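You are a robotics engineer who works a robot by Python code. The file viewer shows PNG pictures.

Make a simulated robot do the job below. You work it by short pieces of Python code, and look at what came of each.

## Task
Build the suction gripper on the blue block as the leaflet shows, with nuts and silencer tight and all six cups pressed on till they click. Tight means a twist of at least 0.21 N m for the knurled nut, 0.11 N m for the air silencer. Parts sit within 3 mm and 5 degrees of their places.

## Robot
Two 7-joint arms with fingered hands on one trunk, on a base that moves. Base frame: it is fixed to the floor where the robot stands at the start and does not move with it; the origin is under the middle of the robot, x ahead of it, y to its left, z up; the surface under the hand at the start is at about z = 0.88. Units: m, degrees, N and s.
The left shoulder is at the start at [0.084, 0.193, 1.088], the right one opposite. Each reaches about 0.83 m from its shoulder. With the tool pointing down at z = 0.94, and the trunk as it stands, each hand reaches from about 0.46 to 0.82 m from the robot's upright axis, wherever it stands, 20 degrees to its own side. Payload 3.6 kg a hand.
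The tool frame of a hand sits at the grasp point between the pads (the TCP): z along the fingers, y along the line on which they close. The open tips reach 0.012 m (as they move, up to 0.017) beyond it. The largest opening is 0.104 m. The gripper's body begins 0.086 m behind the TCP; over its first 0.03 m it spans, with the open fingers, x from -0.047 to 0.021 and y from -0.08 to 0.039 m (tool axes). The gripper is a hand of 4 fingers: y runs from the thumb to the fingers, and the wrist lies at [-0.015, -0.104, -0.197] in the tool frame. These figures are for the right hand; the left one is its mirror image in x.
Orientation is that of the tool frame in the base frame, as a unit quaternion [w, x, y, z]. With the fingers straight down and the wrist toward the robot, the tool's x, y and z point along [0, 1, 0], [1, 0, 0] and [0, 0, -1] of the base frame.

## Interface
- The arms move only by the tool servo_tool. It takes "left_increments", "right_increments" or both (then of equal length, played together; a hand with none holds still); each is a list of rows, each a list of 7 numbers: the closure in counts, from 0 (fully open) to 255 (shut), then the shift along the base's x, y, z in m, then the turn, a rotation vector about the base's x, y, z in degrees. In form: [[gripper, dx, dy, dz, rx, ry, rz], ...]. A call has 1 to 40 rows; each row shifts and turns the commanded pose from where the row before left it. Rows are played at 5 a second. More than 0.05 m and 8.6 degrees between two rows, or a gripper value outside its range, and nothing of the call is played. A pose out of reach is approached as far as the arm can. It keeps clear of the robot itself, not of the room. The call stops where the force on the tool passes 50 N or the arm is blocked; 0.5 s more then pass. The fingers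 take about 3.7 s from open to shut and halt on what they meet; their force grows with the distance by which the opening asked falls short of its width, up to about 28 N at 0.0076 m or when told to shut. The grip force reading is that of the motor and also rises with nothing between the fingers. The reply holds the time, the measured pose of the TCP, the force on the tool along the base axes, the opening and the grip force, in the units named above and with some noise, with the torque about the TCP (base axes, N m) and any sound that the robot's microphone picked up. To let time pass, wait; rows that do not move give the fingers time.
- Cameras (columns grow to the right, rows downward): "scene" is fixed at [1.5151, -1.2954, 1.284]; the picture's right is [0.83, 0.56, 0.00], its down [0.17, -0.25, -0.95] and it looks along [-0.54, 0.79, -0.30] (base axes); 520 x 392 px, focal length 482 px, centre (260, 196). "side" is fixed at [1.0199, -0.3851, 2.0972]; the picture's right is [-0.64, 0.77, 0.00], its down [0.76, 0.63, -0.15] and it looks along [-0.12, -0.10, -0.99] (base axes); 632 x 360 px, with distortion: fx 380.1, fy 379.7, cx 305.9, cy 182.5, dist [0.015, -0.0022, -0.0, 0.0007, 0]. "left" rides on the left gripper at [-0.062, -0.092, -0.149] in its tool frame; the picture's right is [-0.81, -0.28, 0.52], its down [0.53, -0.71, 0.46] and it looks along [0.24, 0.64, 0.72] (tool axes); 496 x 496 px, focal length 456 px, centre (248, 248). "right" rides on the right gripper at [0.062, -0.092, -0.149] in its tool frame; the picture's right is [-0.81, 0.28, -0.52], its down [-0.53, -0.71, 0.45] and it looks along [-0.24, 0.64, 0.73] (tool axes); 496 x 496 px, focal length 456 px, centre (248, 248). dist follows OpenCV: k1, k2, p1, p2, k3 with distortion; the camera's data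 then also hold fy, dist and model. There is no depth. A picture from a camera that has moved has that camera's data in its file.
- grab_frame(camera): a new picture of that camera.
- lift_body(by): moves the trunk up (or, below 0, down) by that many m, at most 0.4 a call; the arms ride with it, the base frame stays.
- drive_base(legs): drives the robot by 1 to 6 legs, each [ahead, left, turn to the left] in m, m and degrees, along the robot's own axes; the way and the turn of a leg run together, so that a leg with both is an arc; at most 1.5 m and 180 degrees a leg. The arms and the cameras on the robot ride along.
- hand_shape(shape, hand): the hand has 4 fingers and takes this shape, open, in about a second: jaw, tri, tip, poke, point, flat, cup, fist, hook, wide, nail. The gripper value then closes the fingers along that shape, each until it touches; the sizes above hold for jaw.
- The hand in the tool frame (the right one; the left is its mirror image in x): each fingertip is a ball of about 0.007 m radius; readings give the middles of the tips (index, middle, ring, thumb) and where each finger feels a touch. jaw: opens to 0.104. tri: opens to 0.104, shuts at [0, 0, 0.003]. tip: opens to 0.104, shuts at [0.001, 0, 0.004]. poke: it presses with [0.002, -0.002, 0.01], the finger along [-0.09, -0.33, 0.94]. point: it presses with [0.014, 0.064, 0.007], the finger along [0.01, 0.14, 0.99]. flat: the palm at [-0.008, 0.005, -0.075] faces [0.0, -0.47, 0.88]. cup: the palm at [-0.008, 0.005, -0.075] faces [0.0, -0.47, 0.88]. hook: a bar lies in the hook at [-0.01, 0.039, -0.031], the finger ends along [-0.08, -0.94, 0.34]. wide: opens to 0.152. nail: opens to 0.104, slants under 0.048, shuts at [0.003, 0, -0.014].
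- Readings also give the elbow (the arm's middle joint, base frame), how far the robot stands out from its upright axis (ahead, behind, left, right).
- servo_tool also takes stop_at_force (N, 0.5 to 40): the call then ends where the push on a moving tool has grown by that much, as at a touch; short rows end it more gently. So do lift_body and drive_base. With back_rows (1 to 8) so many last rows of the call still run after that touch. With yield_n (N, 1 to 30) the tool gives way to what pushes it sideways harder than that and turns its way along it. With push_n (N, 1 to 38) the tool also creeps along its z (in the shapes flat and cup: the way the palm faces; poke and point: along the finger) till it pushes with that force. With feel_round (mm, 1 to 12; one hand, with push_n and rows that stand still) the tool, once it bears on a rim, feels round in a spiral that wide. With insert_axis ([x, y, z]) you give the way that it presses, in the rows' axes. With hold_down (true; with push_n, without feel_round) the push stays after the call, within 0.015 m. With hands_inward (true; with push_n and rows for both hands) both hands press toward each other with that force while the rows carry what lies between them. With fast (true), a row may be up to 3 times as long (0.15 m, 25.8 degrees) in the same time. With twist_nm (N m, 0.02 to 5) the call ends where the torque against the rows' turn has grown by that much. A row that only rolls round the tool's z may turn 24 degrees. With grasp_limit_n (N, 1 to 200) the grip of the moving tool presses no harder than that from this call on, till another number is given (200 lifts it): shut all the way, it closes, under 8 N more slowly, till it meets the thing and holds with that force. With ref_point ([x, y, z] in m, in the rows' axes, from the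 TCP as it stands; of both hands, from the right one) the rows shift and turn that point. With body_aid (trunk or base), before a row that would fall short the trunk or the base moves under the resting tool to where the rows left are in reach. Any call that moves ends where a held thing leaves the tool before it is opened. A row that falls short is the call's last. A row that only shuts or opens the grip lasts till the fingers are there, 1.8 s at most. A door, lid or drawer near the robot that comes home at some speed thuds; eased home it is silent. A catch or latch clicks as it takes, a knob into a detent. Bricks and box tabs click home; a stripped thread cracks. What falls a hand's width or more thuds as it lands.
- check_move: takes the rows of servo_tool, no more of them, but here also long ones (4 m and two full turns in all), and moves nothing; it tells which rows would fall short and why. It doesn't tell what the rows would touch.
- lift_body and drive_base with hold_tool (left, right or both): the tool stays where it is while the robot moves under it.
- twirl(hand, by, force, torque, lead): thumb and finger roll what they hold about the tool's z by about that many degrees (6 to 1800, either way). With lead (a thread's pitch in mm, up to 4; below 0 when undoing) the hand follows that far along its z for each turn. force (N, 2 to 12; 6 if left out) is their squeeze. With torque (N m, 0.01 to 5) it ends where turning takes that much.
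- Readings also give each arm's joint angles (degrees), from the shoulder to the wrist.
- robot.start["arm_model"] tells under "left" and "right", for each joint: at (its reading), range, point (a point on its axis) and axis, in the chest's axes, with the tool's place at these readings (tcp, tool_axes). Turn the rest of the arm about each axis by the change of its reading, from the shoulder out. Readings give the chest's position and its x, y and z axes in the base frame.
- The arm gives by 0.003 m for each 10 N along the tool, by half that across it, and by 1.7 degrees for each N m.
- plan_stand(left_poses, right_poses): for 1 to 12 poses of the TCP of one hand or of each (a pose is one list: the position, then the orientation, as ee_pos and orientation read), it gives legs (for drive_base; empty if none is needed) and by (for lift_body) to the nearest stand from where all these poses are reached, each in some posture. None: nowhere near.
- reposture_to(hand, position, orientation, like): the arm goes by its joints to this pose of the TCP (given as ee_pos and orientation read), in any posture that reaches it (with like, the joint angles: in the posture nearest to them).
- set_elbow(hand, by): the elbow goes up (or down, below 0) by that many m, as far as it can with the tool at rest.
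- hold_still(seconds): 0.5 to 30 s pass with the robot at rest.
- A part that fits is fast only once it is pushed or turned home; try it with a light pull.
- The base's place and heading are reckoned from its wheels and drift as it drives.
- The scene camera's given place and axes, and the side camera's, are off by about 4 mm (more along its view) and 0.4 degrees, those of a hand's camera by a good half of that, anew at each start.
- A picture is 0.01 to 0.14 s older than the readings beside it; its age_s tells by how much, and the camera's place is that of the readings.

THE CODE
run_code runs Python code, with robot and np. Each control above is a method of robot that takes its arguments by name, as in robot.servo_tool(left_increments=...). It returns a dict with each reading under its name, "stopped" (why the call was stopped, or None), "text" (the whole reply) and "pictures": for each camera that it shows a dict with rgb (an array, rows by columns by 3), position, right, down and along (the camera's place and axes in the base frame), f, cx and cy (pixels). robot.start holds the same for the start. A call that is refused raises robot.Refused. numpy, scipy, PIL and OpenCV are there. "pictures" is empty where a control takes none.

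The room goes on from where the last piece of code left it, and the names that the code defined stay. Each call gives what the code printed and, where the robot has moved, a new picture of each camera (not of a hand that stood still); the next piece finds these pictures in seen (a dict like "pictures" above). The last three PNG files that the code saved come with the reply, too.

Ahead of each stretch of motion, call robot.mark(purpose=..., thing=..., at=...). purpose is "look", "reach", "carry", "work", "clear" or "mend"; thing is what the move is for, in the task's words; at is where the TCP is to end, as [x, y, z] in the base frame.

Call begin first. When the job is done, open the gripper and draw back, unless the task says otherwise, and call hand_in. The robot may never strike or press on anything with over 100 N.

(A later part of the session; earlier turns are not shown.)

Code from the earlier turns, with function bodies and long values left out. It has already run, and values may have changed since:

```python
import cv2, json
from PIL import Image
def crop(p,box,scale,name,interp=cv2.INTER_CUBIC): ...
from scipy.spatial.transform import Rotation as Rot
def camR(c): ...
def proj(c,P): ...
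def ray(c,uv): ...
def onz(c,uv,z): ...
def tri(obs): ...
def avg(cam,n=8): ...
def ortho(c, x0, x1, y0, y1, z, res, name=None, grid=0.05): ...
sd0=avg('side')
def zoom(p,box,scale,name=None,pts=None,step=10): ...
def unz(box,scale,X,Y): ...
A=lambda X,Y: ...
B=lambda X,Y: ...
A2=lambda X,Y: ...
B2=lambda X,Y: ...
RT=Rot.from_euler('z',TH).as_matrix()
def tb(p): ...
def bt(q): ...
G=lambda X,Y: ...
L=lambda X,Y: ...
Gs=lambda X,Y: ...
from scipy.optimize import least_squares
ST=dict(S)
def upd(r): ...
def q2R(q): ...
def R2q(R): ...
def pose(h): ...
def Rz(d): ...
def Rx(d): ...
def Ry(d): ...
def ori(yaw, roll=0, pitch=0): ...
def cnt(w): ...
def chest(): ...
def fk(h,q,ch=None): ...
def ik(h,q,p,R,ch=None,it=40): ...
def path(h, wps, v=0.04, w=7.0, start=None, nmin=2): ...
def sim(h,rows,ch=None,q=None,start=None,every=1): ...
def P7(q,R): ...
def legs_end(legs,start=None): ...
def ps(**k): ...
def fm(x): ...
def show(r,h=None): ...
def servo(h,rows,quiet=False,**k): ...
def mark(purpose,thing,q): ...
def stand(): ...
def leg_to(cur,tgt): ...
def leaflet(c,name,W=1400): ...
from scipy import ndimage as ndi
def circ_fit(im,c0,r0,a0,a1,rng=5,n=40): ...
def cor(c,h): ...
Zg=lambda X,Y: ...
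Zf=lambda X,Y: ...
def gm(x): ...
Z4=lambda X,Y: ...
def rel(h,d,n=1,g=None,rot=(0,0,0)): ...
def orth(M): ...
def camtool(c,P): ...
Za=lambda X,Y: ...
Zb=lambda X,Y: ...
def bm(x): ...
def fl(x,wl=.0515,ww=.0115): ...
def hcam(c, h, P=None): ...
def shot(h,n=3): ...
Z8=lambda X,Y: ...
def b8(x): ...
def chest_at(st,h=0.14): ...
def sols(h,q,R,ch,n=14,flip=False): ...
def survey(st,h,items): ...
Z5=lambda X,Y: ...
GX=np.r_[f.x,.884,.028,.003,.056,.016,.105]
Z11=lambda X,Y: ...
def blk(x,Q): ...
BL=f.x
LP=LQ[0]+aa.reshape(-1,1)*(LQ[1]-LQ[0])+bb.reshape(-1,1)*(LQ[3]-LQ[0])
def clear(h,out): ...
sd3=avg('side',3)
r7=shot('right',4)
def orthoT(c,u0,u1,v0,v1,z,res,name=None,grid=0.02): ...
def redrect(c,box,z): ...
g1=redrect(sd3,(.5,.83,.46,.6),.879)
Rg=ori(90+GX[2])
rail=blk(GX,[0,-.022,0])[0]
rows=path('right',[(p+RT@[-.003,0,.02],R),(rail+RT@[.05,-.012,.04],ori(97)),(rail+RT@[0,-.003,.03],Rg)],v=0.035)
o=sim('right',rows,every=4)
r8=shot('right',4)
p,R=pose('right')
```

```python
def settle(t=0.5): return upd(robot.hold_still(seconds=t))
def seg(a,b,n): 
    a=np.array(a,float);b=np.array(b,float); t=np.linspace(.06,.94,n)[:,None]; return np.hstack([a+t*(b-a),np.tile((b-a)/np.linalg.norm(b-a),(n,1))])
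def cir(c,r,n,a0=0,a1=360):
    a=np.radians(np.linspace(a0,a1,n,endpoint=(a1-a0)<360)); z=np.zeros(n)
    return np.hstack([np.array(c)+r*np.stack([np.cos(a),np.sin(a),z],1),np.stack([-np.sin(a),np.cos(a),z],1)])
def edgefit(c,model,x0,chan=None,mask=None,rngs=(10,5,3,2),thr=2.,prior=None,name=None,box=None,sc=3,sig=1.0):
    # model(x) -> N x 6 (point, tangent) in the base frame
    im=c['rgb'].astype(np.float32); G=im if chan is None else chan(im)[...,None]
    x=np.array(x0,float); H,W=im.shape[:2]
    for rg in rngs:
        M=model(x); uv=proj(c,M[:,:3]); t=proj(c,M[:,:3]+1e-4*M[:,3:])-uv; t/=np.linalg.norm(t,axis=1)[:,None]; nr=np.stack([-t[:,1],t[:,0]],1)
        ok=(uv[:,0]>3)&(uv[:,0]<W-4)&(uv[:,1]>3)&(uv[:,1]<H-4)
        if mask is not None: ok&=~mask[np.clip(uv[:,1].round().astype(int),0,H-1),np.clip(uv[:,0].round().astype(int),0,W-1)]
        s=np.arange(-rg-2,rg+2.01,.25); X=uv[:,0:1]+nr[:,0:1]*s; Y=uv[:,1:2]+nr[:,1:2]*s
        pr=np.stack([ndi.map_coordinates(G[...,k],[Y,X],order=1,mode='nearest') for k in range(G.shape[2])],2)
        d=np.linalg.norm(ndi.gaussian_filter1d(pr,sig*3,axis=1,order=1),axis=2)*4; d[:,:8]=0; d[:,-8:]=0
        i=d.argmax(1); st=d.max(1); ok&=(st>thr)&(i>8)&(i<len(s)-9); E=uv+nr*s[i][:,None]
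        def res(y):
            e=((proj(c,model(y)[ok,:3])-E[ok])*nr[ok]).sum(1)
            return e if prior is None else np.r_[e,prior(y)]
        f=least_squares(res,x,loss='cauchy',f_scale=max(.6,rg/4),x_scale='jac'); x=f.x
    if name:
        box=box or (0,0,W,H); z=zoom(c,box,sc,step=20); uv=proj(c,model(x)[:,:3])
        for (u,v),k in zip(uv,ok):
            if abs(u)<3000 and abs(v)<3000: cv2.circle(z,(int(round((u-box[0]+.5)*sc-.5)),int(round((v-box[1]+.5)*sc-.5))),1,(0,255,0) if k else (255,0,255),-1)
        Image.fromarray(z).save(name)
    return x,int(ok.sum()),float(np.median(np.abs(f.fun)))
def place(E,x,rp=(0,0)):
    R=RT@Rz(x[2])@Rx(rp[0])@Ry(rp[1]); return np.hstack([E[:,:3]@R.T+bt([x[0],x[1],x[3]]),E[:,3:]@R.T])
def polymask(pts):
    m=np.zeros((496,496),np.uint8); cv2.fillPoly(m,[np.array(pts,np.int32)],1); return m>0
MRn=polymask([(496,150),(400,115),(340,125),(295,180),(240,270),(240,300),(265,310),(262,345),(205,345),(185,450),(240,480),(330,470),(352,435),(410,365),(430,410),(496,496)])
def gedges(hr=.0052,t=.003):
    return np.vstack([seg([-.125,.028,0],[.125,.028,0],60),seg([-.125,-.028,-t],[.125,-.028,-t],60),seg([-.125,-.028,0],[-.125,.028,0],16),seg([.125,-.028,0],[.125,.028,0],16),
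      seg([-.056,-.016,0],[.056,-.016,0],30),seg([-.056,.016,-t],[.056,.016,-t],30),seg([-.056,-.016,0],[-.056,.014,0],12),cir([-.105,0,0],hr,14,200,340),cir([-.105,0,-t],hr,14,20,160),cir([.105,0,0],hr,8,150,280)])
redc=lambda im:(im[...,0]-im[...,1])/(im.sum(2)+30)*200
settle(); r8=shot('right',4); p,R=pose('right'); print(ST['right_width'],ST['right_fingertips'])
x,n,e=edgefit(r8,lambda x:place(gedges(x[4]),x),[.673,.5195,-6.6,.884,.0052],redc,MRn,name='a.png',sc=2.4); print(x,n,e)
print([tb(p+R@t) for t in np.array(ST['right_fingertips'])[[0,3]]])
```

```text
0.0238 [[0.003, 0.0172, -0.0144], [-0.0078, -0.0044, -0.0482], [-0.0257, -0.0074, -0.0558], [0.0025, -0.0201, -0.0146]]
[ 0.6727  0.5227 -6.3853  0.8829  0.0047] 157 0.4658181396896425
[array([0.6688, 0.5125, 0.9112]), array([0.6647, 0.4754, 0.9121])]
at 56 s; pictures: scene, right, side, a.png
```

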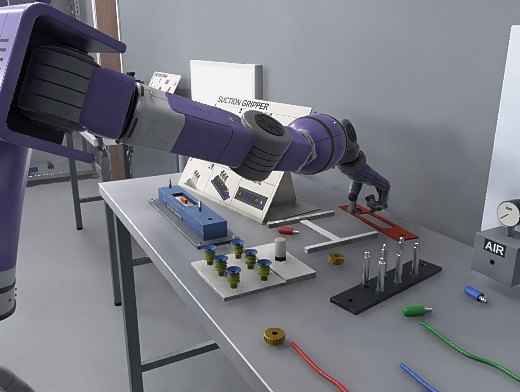

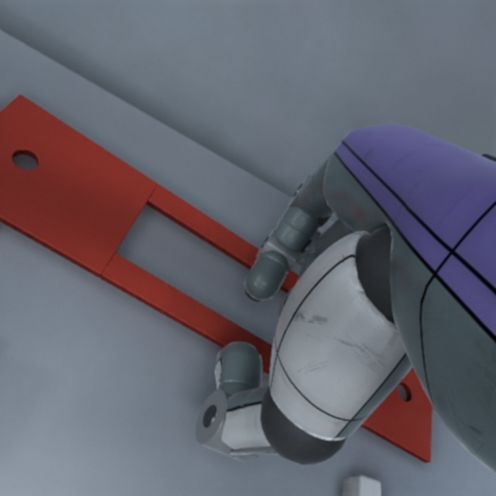

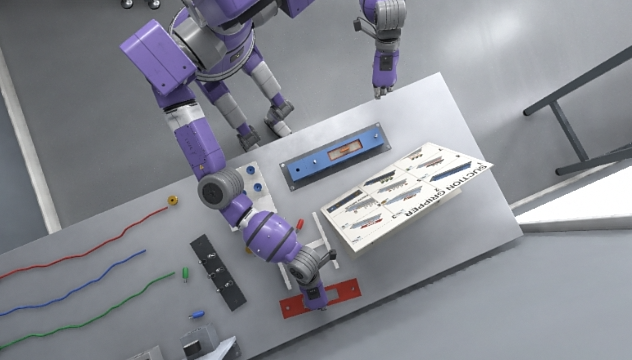

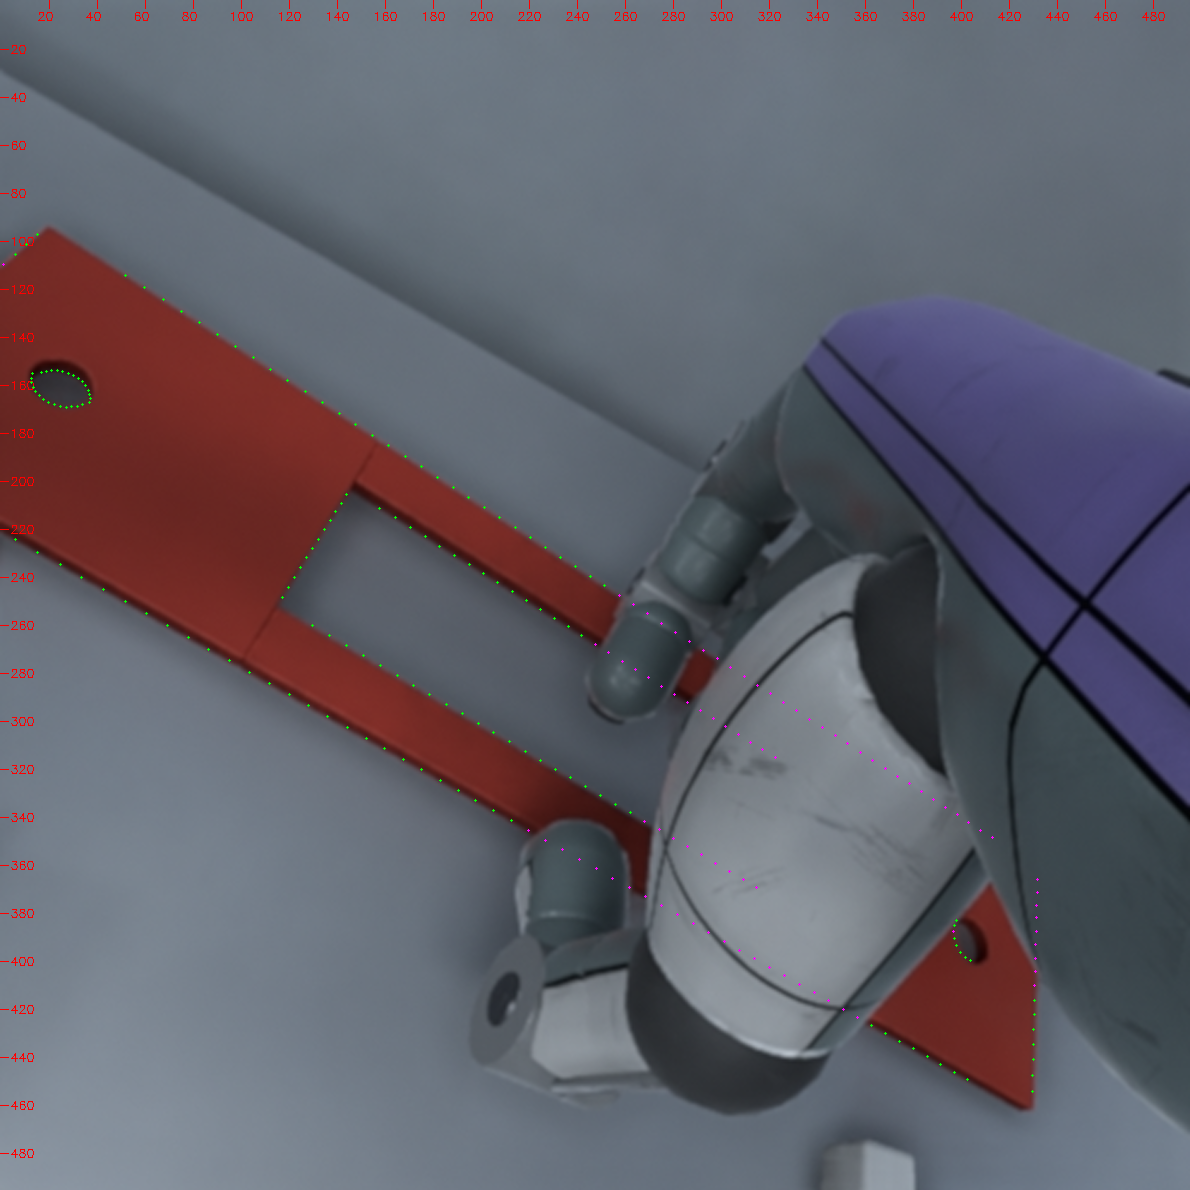

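```python
GX[:4]=[.6725,.522,-6.4,.884]; Rg=ori(90+GX[2]); rail=blk(GX,[0,-.022,0])[0]
pg=np.r_[rail[:2],.892]-Rg@[.0028,-.0012,-.0145]
mark('reach','gasket',pg)
rows=path('right',[(pg+[0,0,.006],Rg),(pg,Rg)],v=0.012)
print(robot.check_move(right_increments=rows+rel('right',[0,0,-.007]))['text'])
r=servo('right',rows)
r=servo('right',rel('right',[0,0,0],4),push_n=3)
r9=shot('right',2); zoom(r9,(170,230,330,440),5,'a.png',step=20)
```

```text
every row is in reach
right fingertips at the last pose, as now bent (base frame): [[1.127, -0.242, 0.884], [1.124, -0.266, 0.918], [1.137, -0.278, 0.926], [1.107, -0.274, 0.885]]
t 57.2 stopped None
right tcp [0.6722 0.502  0.8773] y [ 0.109  0.994 -0.003] z [-0.004 -0.003 -1.   ] F [-0.6  0.  -0.4] T [ 0.   -0.04  0.03] w 0.0243 gf 0.0
  q [88.3, 19.7, -54.9, 31.6, 32.7, -53.8, 41.6] elb [0.781 0.13  1.121] tips [[0.0017, 0.0192, -0.0141], [-0.0083, -0.0044, -0.0477], [-0.0247, -0.008, -0.0554], [0.0025, -0.0201, -0.0146]]
   {"right joints allow a turn about the tool's z of": [10.0, -30.0], 'trunk travel left (down, up)': [-0.458, 0.079], 'robot x, y, heading': [0.7326, -0.9382, 83.0], 'stands out': [0.782, 0.26, 0.521, 0.365], 'chest position': [0.7391, -0.9022, 1.237], 'stops so far': 1}
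t 58.2 stopped None
right tcp [0.6725 0.5011 0.874 ] y [ 0.109  0.994 -0.001] z [-0.002 -0.    -1.   ] F [-0.2 -0.   1.8] T [ 0.06 -0.04  0.02] w 0.0245 gf 0.1
  q [88.1, 19.3, -54.9, 30.6, 32.6, -53.0, 41.5] elb [0.777 0.129 1.122] tips [[0.0017, 0.0192, -0.0141], [-0.0083, -0.0044, -0.0477], [-0.0247, -0.008, -0.0554], [0.0025, -0.0201, -0.0146]]
   {'left_mean force': [-0.37, -0.06, -0.12], 'right_mean force': [0.16, -0.03, 0.24], 'right_touch': [[0.0009, 0.037, -0.0126], None, None, None], "right joints allow a turn about the tool's z of": [10.0, -30.0], 'trunk travel left (down, up)': [-0.458, 0.079], 'robot x, y, heading': [0.7326, -0.9382, 83.0], 'stands out': [0.782, 0.26, 0.521, 0.363], 'chest position': [0.739, -0.9024, 1.237], 'stops so far': 1}
at 58 s; pictures: scene, right, side, a.png
```

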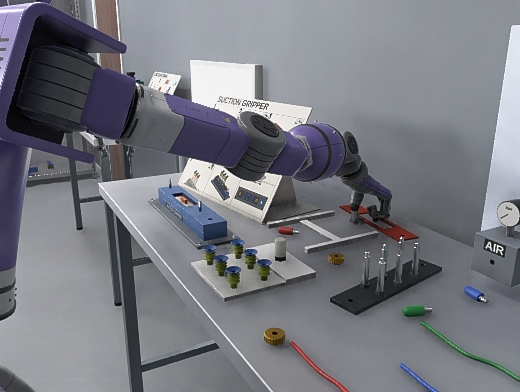

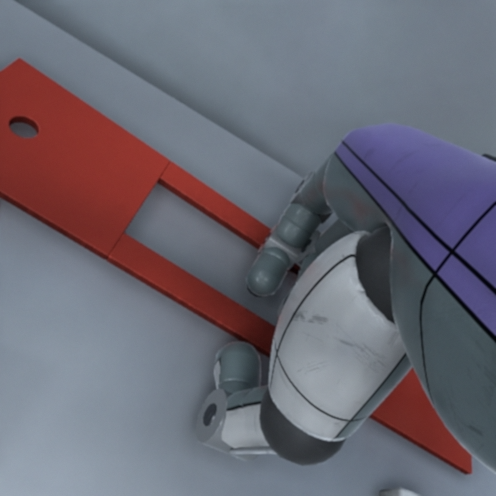

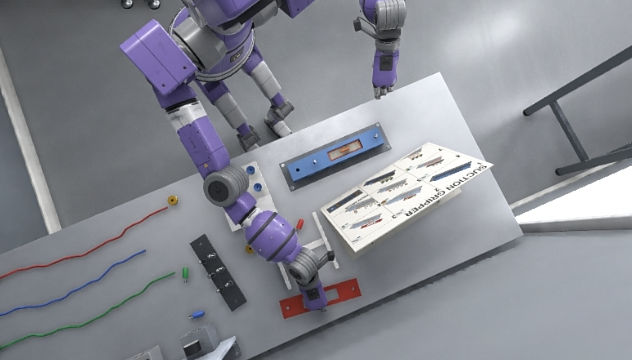

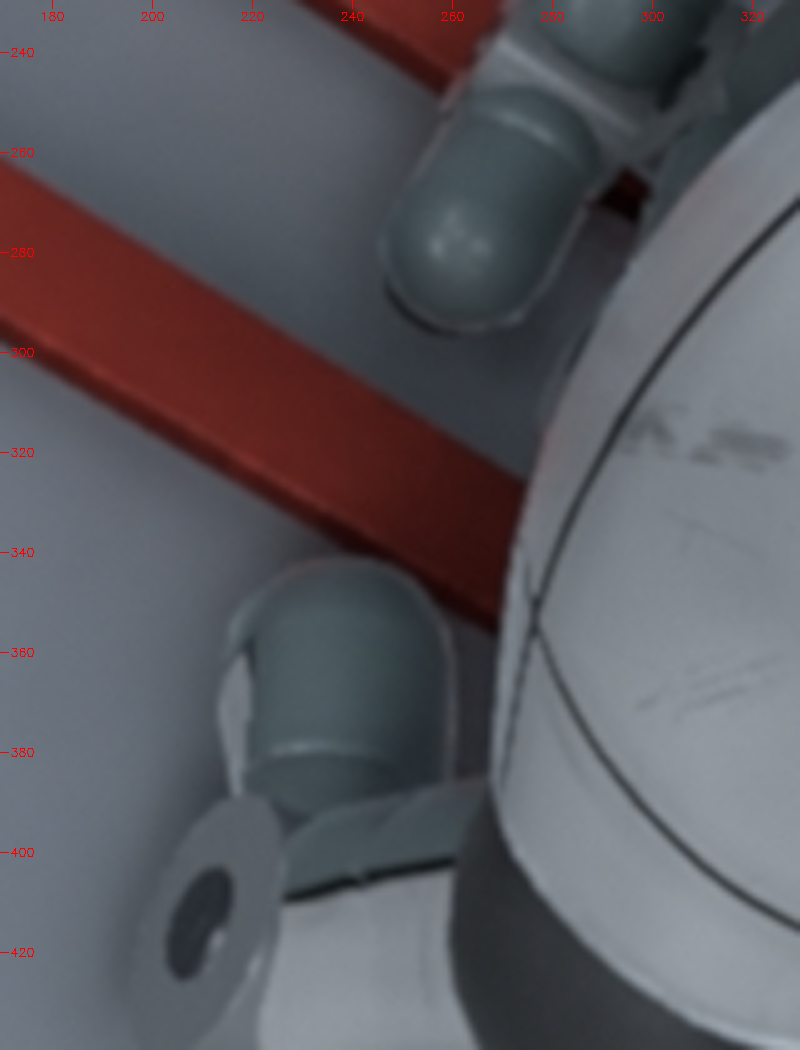

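```python
r=servo('right',rel('right',[0,-.001,0],1,g=cnt(.018))+rel('right',[0,0,0],4,g=cnt(.018)),push_n=3,grasp_limit_n=5)
r9=shot('right',2); zoom(r9,(170,230,330,440),4,'a.png',step=20)
```

```text
t 59.6 stopped stopped in row 5 (right hand): the held thing left the tool; the commanded pose is now the measured one
right tcp [0.6721 0.4995 0.8732] y [ 0.109  0.994 -0.001] z [-0.002 -0.    -1.   ] F [-0.8 -0.9  2.5] T [0.02 0.02 0.03] w 0.018 gf 0.0
  q [87.8, 19.7, -54.9, 31.5, 32.4, -53.3, 41.8] elb [0.778 0.131 1.121] tips [[0.0032, 0.0164, -0.0138], [-0.009, -0.0043, -0.0479], [-0.0253, -0.0074, -0.0558], [0.0024, -0.0169, -0.0147]]
   {'left_mean force': [0.28, -0.01, 0.29], 'right_mean force': [-0.03, -0.11, 1.05], 'right_touch': [[0.0054, 0.014, -0.007], None, None, None], "right joints allow a turn about the tool's z of": [10.0, -30.0], 'trunk travel left (down, up)': [-0.458, 0.079], 'robot x, y, heading': [0.7326, -0.9382, 83.0], 'stands out': [0.779, 0.26, 0.521, 0.365], 'chest position': [0.7389, -0.9026, 1.237], 'stops so far': 1, 'stopped in row 5 (right hand)': 'the held thing left the tool; the commanded pose is now the measured one'}
at 60 s; pictures: scene, right, side, a.png
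```

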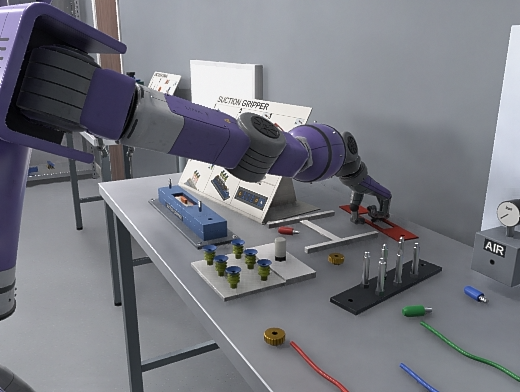

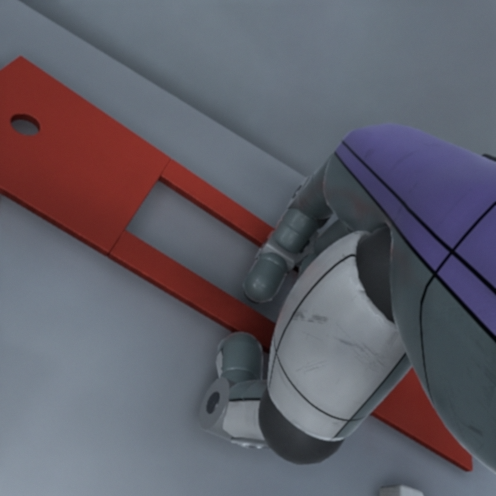

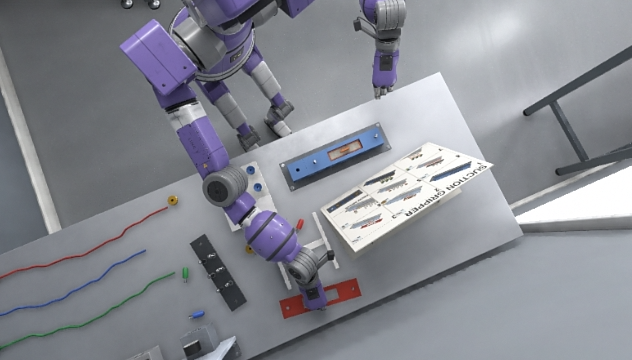

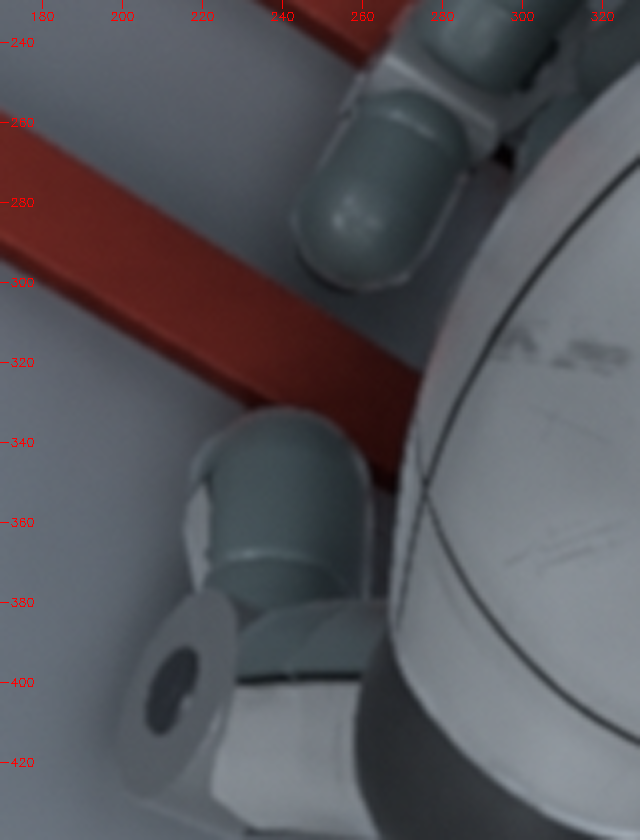

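```python
r=servo('right',rel('right',[0,0,0],3)+rel('right',[0,0,0],3,g=255),push_n=3,grasp_limit_n=6)
r9=shot('right',2); zoom(r9,(170,230,330,440),4,'a.png',step=20)
```

```text
t 62.1 stopped None
right tcp [0.6729 0.5009 0.8731] y [ 0.109  0.994 -0.001] z [-0.002 -0.    -1.   ] F [1.1 0.3 2.5] T [-0.01 -0.   -0.01] w 0.0076 gf 5.4
  q [87.9, 19.6, -54.8, 31.3, 32.5, -53.3, 41.6] elb [0.778 0.131 1.121] tips [[0.0045, 0.0102, -0.014], [-0.0092, -0.0027, -0.0577], [-0.0242, -0.0049, -0.0655], [0.0022, -0.0125, -0.0157]]
   {'left_mean force': [-0.04, -0.03, 0.08], 'right_mean force': [0.23, -0.05, 2.93], 'right_touch': [[0.0014, 0.0052, -0.009], None, None, [0.0009, -0.0084, -0.0105]], "right joints allow a turn about the tool's z of": [10.0, -30.0], 'trunk travel left (down, up)': [-0.458, 0.079], 'robot x, y, heading': [0.7326, -0.9382, 83.0], 'stands out': [0.775, 0.26, 0.521, 0.365], 'chest position': [0.739, -0.9026, 1.2369], 'stops so far': 1}
at 62 s; pictures: scene, right, side, a.png
```

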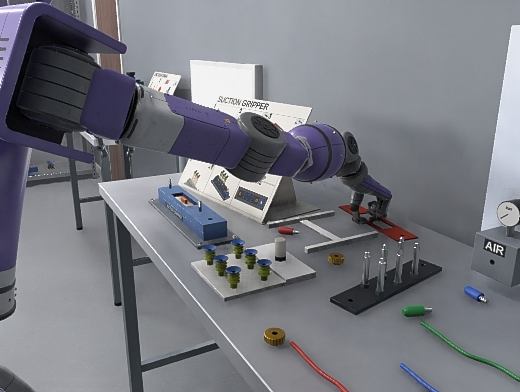

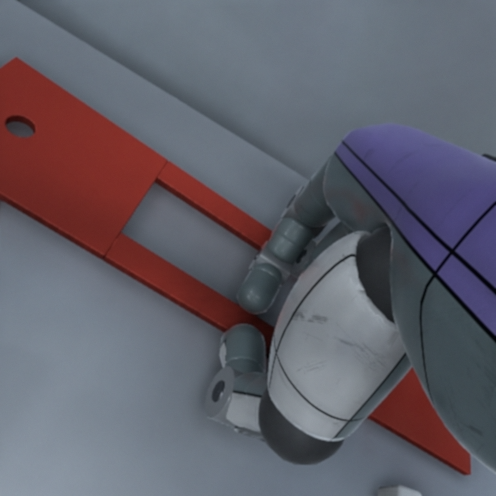

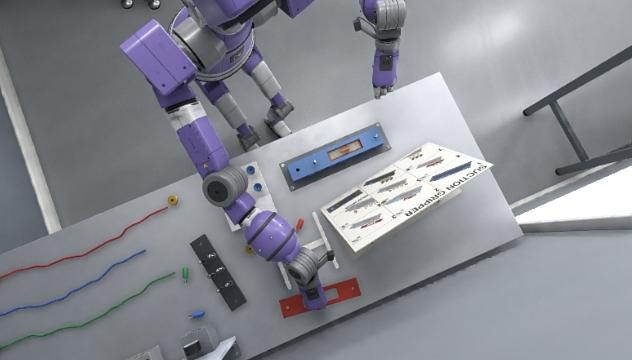

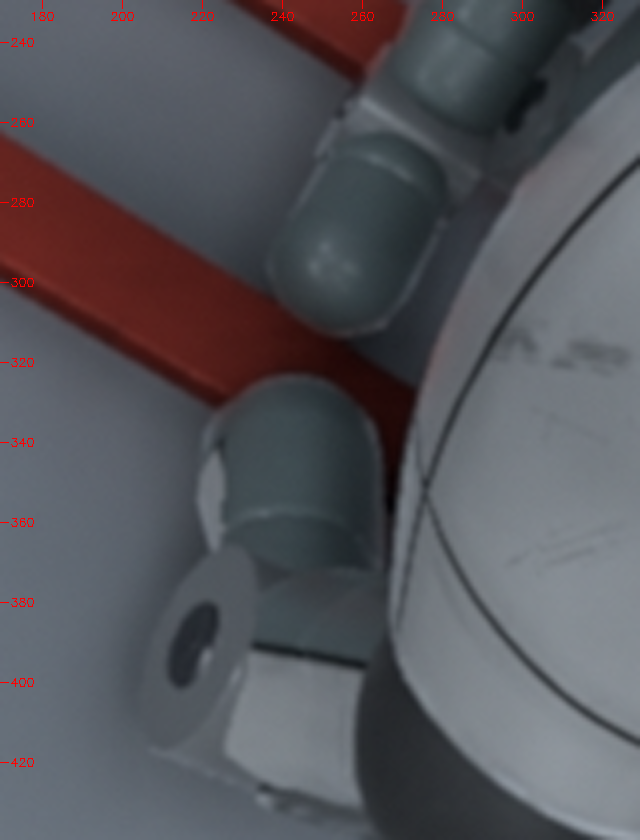

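```python
mark('carry','gasket',bt([.422,.105,.92]))
r=servo('right',rel('right',[0,0,.004],1)+rel('right',[0,0,.024],3))
r10=shot('right',3); s=avg('scene',3); zoom(s,(325,160,435,250),9,'a.png')
```

```text
t 63.4 stopped None
right tcp [0.6727 0.4996 0.9003] y [ 0.109  0.994 -0.004] z [-0.001 -0.004 -1.   ] F [-0.1  0.  -1.4] T [-0.05  0.01  0.01] w 0.0064 gf 5.5
  q [88.4, 22.3, -54.2, 38.1, 32.3, -58.5, 42.7] elb [0.794 0.132 1.125] tips [[0.004, 0.0103, -0.013], [-0.0093, -0.0022, -0.0582], [-0.0243, -0.0044, -0.0655], [0.0033, -0.0135, -0.0147]]
   {'right_touch': [[0.0016, 0.0056, -0.007], None, None, [-0.0011, -0.0072, -0.007]], "right joints allow a turn about the tool's z of": [20.0, -30.0], 'trunk travel left (down, up)': [-0.458, 0.079], 'robot x, y, heading': [0.7326, -0.9382, 83.0], 'stands out': [0.774, 0.26, 0.521, 0.373], 'chest position': [0.7392, -0.9023, 1.2369], 'stops so far': 1}
at 63 s; pictures: scene, right, side, a.png
```

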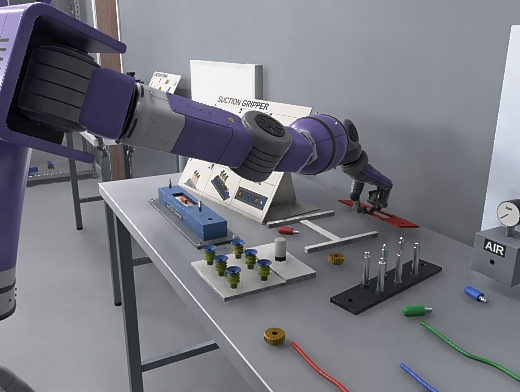

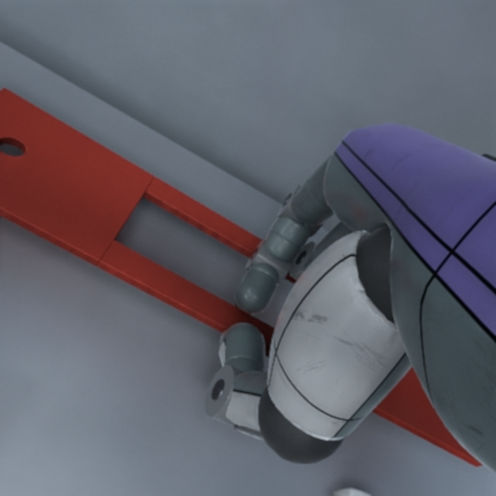

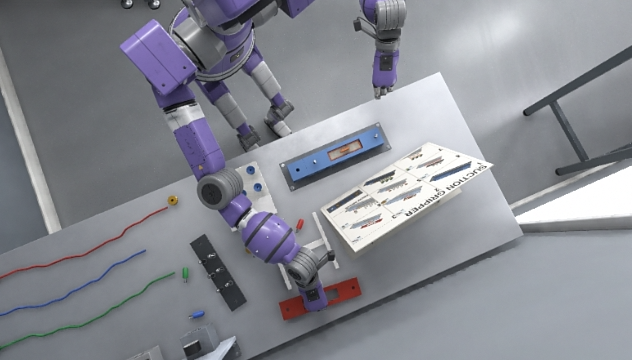

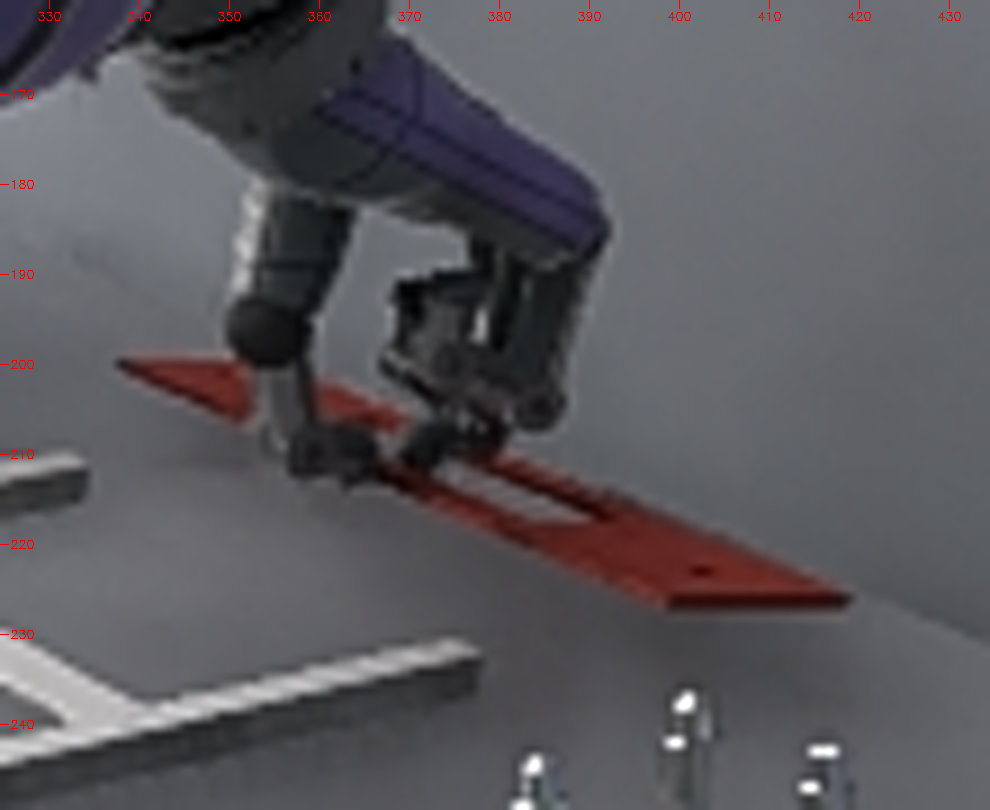

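```python
MRn=polymask([(496,150),(400,115),(340,125),(285,195),(232,285),(232,320),(215,335),(200,415),(230,440),(290,470),(330,470),(352,435),(410,365),(430,410),(496,496)])
def gfit(c,x0,name=None,rngs=(12,6,3,2)): return edgefit(c,lambda x:place(gedges(.0048),x,x[4:6]),x0,redc,MRn,name=name,sc=2.2,rngs=rngs)
x1,n,e=gfit(r10,[.672,.52,-6.4,.903,-10,0]); print(x1,n,e)
r=settle(1.0); print(r['right_mean force'],r['right_width'],r['right_touch'])
r11=shot('right',3); x2,n,e=gfit(r11,x1,'a.png'); print(x2,n,e)
r11b=dict(r10); r11b['rgb']=r11['rgb']; print(gfit(r11b,x1))
```

```text
[ 0.6715  0.5198 -5.4968  0.9071 -9.2845 -3.1374] 121 0.02692528144340574
[-0.05, 0.14, -0.79] 0.0065 [[-0.0002, 0.0034, -0.0078], None, None, [-0.0006, -0.008, -0.0072]]
[ 0.6731  0.5192 -9.8393  0.9092 -5.1348 -5.2115] 126 0.07936326900374613
(array([ 0.6733,  0.5189, -9.8012,  0.9095, -5.3554, -5.2692]), 123, 0.053081906573622994)
at 64 s; pictures: scene, side, a.png
```

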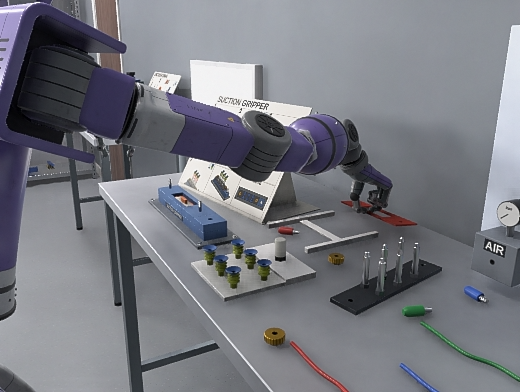

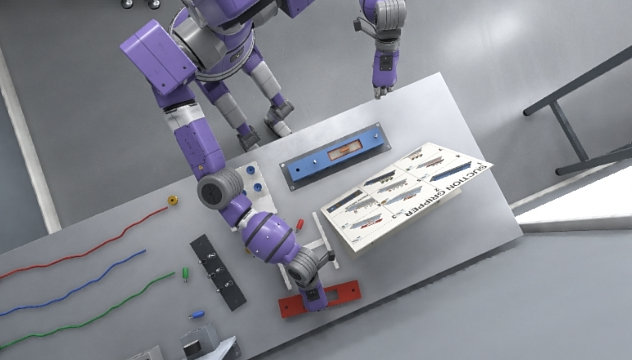

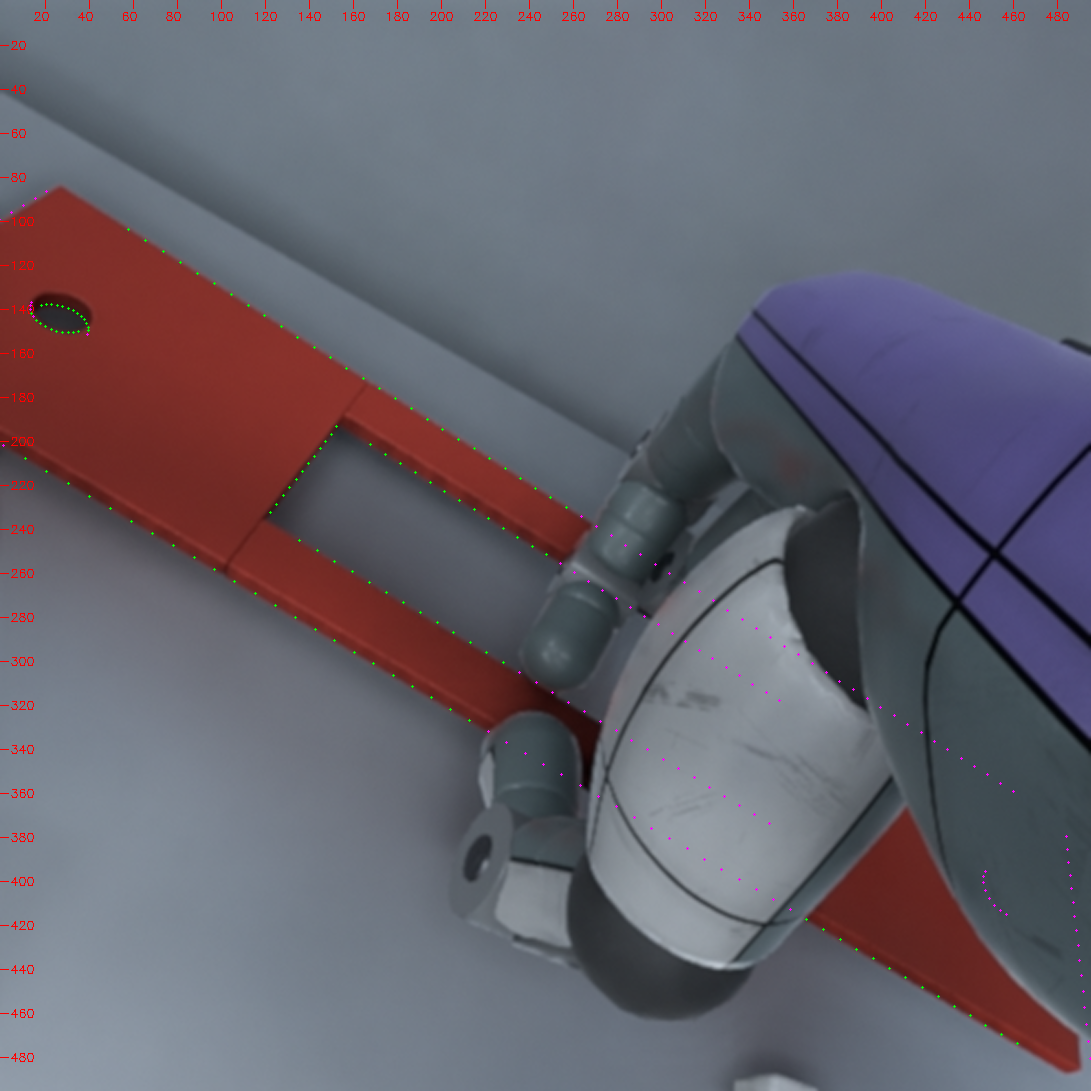

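```python
x=x2
for i in range(3):
    r=settle(0.5); c=dict(r10); c['rgb']=avg('right',2)['rgb']; x,n,e=gfit(c,x); print(r['t'],r['right_width'],r['right_grasp_force'],r['right_touch'],x,n)
```

```text
64.9 0.0065 5.9 [[-0.0005, 0.0044, -0.0073], None, None, [-0.0005, -0.0077, -0.0063]] [ 0.6734  0.5201 -9.7864  0.9079 -4.5432 -5.1852] 129
65.4 0.0065 5.6 [[-0.0005, 0.0045, -0.0083], None, None, [-0.0001, -0.0078, -0.0066]] [ 0.6734  0.52   -9.8134  0.9081 -4.6572 -5.1958] 130
65.9 0.0065 6.6 [[-0.0006, 0.004, -0.0078], None, None, [-0.0004, -0.0082, -0.0068]] [ 0.6734  0.52   -9.8333  0.9081 -4.6582 -5.2292] 130
at 66 s; pictures: scene, side
```

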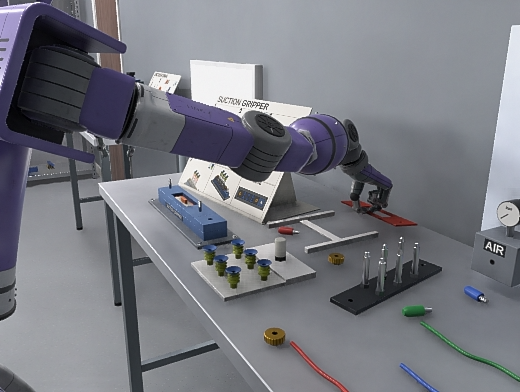

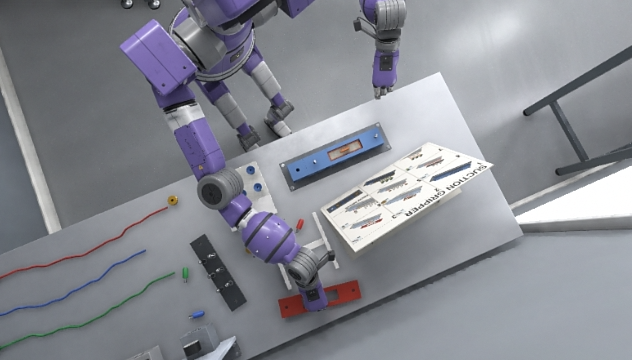

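```python
def objpose(x): return bt([x[0],x[1],x[3]]),RT@Rz(x[2])@Rx(x[4] if len(x)>4 else 0)@Ry(x[5] if len(x)>5 else 0)
def inhand(x,P): po,Ro=objpose(x); return P[1].T@(po-P[0]),P[1].T@Ro
def tool_for(x,H): po,Ro=objpose(x); R=Ro@H[1].T; return po-R@H[0],R
def obj_from(P,H):
    po=P[0]+P[1]@H[0]; Ro=RT.T@P[1]@H[1]; a=Rot.from_matrix(Ro).as_euler('ZXY',degrees=True); q=tb(po); return np.array([q[0],q[1],a[0],q[2],a[1],a[2]])
GH=inhand(x,r10['P'])
wps=[tool_for(w,GH) for w in ([.73,.47,-7,.94,-3,-3.5],[.735,.31,-3,.975,-1,-1],[.68,.17,0,.985],[.54,.13,.5,.985],[.4215,.126,.5,.975])]
rows=path('right',wps,v=0.021); print(len(rows))
o=sim('right',rows,every=6); print(clear('right',o)); print(robot.check_move(right_increments=rows)['text'])
```

```text
33
0 tcp [0.68  0.496 0.903] elb [0.811 0.131 1.121] wr [0.684 0.391 1.101] [ 87.  25. -54.  43.  33. -60.  44.] 0.0
6 tcp [0.733 0.409 0.944] elb [0.947 0.085 1.108] wr [0.752 0.296 1.137] [ 74.  50. -49.  89.  36. -72.  54.] 0.0
12 tcp [0.736 0.28  0.967] elb [1.023 0.033 1.131] wr [0.766 0.163 1.155] [ 62.  66. -46. 124.  36. -78.  71.] 0.0
18 tcp [0.689 0.157 0.975] elb [1.003 0.038 1.102] wr [0.72  0.057 1.164] [ 59.  60. -49. 144.  30. -97.  83.] 0.0139
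24 tcp [0.576 0.114 0.975] elb [0.873 0.108 1.091] wr [ 0.615 -0.004  1.161] [  80.   36.  -76.  142.   25. -115.  101.] 0.0001
30 tcp [0.449 0.107 0.968] elb [0.742 0.121 1.11 ] wr [ 0.488 -0.011  1.154] [  89.   13.  -84.  119.   28. -114.  108.] 0.0
32 tcp [0.424 0.106 0.965] elb [0.72  0.116 1.11 ] wr [ 0.463 -0.011  1.151] [  89.    9.  -85.  114.   28. -112.  107.] 0.0001
(np.float64(0.04), 0, 'cable')
right hand would fall short: row 18, 19, 20 (row 18: joint 4 at its end (1 is at the shoulder); short by 0.01 m and 0.0 degrees; another posture of the arm reaches the last pose; with body_aid the robot looks for a place from which the rows are in reach)
right fingertips at the last pose, as now bent (base frame): [[0.722, -0.489, 0.979], [0.73, -0.51, 1.022], [0.744, -0.518, 1.027], [0.713, -0.51, 0.979]]
at 66 s; pictures: scene, side
```

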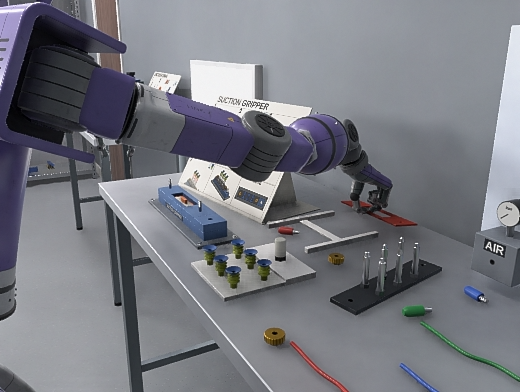

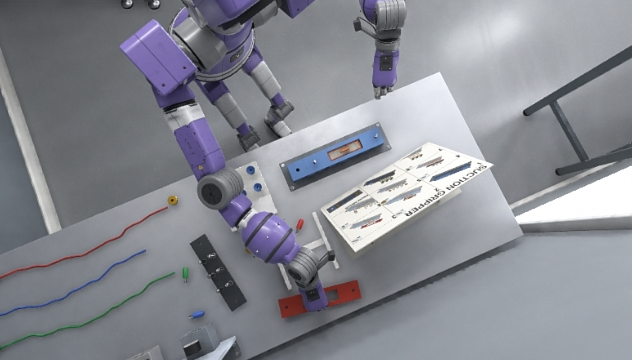

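```python
wps=[tool_for(w,GH) for w in ([.725,.47,-5,.94,-3,-3.5],[.725,.34,3,.975,-2,-2],[.65,.24,8,.985,-1,-1],[.53,.175,6,.985],[.4215,.126,.5,.975])]
rows=path('right',wps,v=0.02); print(len(rows))
o=sim('right',rows,every=6); print(clear('right',o))
E=np.vstack([seg([-.125,.028,0],[.125,.028,0],20),seg([-.128,-.028,0],[-.128,.03,0],6)])[:,:3]
print('gasket-leaflet',min(np.linalg.norm(LP[:,None]-(p+R@GH[0]+E@(R@GH[1]).T)[None],axis=2).min() for p,R,_,_ in o))
tx=robot.check_move(right_increments=rows)['text']; print(tx)
if tx.startswith('every row'):
    r=servo('right',rows)
    r12=shot('right',4); l12=shot('left',4)
    xg,n,e=gfit(r12,obj_from(r12['P'],GH),'a.png'); print(obj_from(r12['P'],GH),xg,n,e)
```

```text
32
0 tcp [0.679 0.496 0.903] elb [0.81  0.131 1.121] wr [0.684 0.391 1.101] [ 87.  25. -54.  43.  33. -60.  43.] 0.0
6 tcp [0.727 0.413 0.945] elb [0.943 0.088 1.109] wr [0.751 0.303 1.138] [ 75.  49. -50.  87.  38. -70.  50.] 0.0
12 tcp [0.723 0.298 0.969] elb [1.012 0.043 1.128] wr [0.764 0.188 1.16 ] [ 65.  64. -47. 118.  40. -74.  61.] 0.0
18 tcp [0.64  0.21  0.976] elb [0.97  0.062 1.094] wr [0.691 0.1   1.164] [ 66.  53. -52. 133.  31. -91.  72.] 0.0
24 tcp [0.534 0.156 0.975] elb [0.849 0.091 1.052] wr [0.585 0.042 1.161] [  71.   30.  -62.  131.   19. -109.   81.] 0.0
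30 tcp [0.43  0.109 0.966] elb [0.728 0.104 1.081] wr [ 0.471 -0.008  1.152] [  83.    9.  -79.  115.   21. -115.  100.] 0.0
31 tcp [0.424 0.106 0.965] elb [0.721 0.103 1.084] wr [ 0.463 -0.011  1.151] [  84.    8.  -80.  114.   22. -115.  101.] 0.0002
(np.float64(0.04), 0, 'cable')
gasket-leaflet 0.021612117880000312
every row is in reach
right fingertips at the last pose, as now bent (base frame): [[0.721, -0.489, 0.979], [0.73, -0.51, 1.021], [0.744, -0.519, 1.027], [0.712, -0.511, 0.979]]
t 72.7 stopped None
right tcp [0.4216 0.1069 0.9613] y [-0.065  0.994  0.086] z [-0.093  0.08  -0.992] F [-0.   0.2 -0.4] T [-0.04 -0.02  0.02] w 0.007 gf 5.9
  q [82.3, 8.2, -79.0, 113.9, 20.0, -115.0, 99.9] elb [0.718 0.1   1.079] tips [[0.0035, 0.0094, -0.0138], [-0.0093, -0.0022, -0.0582], [-0.0243, -0.0044, -0.0655], [0.003, -0.0143, -0.0151]]
   {'right_touch': [[-0.0013, 0.0042, -0.0085], None, None, [0.0001, -0.0079, -0.0085]], "right joints allow a turn about the tool's z of": [0.0, -270.0], 'trunk travel left (down, up)': [-0.458, 0.079], 'robot x, y, heading': [0.7327, -0.9382, 83.0], 'stands out': [0.486, 0.26, 0.521, 0.273], 'chest position': [0.7392, -0.9023, 1.2369], 'stops so far': 1}
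[0.4195 0.1264 0.6007 0.971  0.2497 0.0168] [ 0.4191  0.1247  1.7811  0.9729  2.1676 -3.9955] 129 0.280131195797956
at 73 s; pictures: scene, right, side, a.png
```

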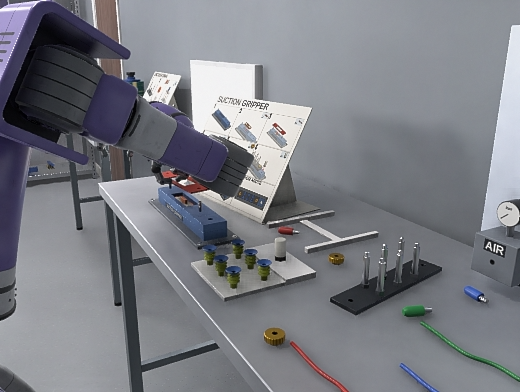

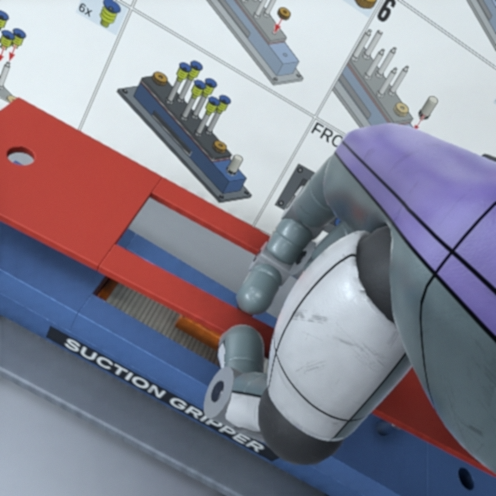

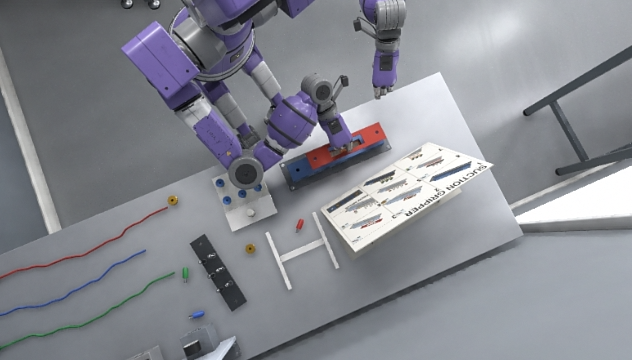

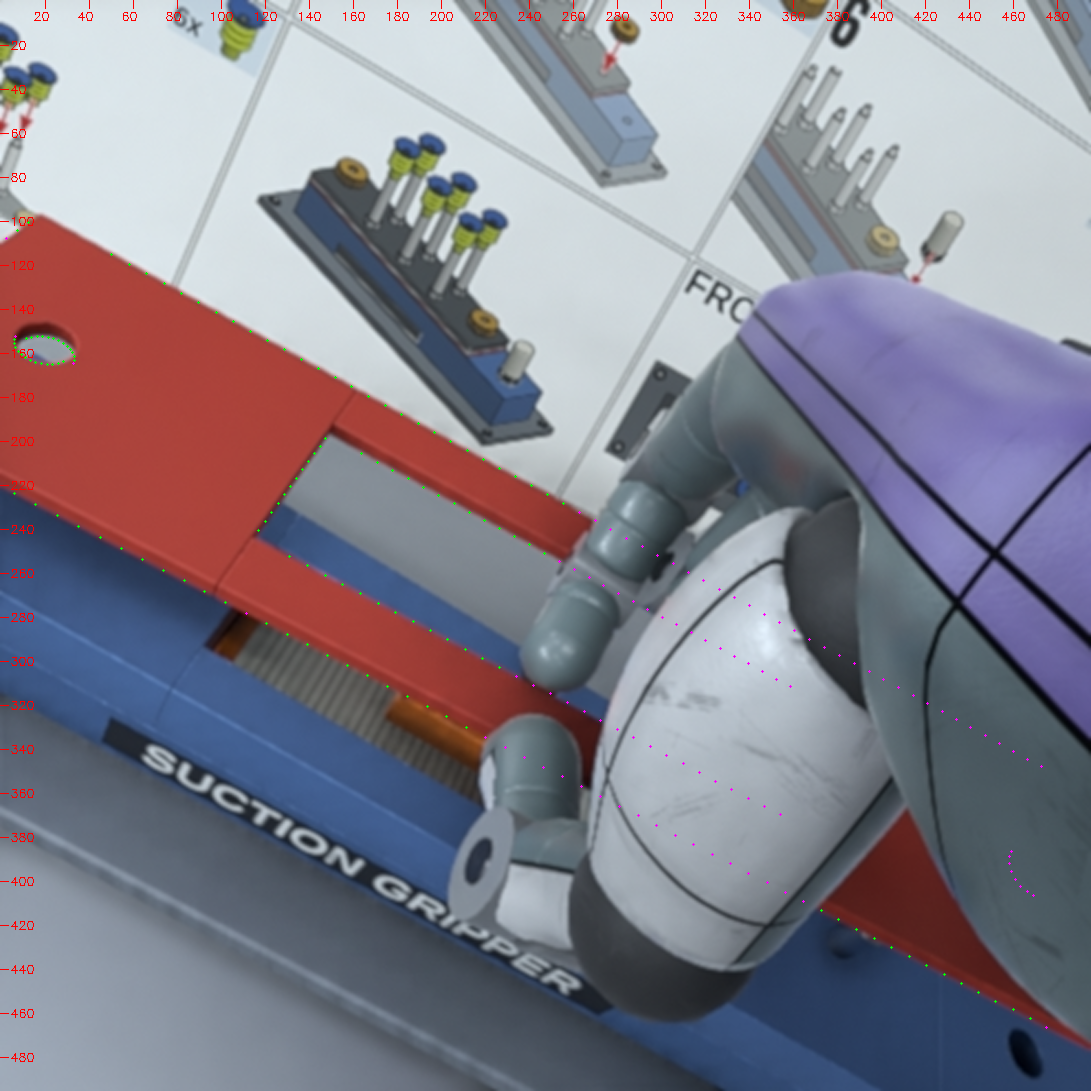

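```python
def bedges(H=.036):
    return np.vstack([seg([-.125,-.028,0],[.189,-.028,0],70),seg([-.125,.028,0],[.189,.028,0],70),seg([-.125,-.028,-H],[-.075,-.028,-H],10),seg([.08,-.028,-H],[.189,-.028,-H],16),seg([-.125,-.028,0],[-.125,.028,0],14),seg([.189,-.028,0],[.189,.028,0],14),
      seg([-.056,-.016,0],[.056,-.016,0],30),seg([-.056,.016,0],[.056,.016,0],30),seg([-.056,-.016,0],[-.056,.016,0],20),seg([.056,-.016,0],[.056,.016,0],14),cir([.163,0,0],.0058,24)])
def redmask(c,d=3):
    f=c['rgb'].astype(float); return ndi.binary_dilation((f[...,0]>1.5*f[...,1])&(f[...,0]>30)&(f[...,1]<1.35*f[...,2]+4),iterations=d)
ML=polymask([(0,145),(90,118),(135,130),(200,185),(252,270),(252,298),(215,305),(222,375),(285,385),(306,420),(290,455),(235,478),(180,478),(140,445),(55,370),(0,460)])
xb,n,e=edgefit(r12,lambda x:place(bedges(),x),[.4218,.1259,.5,.927],None,MRn|redmask(r12),rngs=(6,4,2,2),thr=1.,name='a.png',sc=2.2); print('block R',xb,n,e)
xbl,n,e=edgefit(l12,lambda x:place(bedges(),x),BL,None,ML|redmask(l12),rngs=(4,3,2),thr=1.); print('block L',xbl,n,e)
zoom(l12,(150,0,450,300),4,'b.png',pts=proj(l12,place(gedges(.0048),xg,xg[4:])[::3,:3]),step=20)
```

```text
block R [0.4309 0.1309 0.6801 0.9204] 75 0.22509028653004015
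block L [0.4207 0.12   0.6013 0.933 ] 119 0.46469894049257626
at 73 s; pictures: a.png, b.png
```

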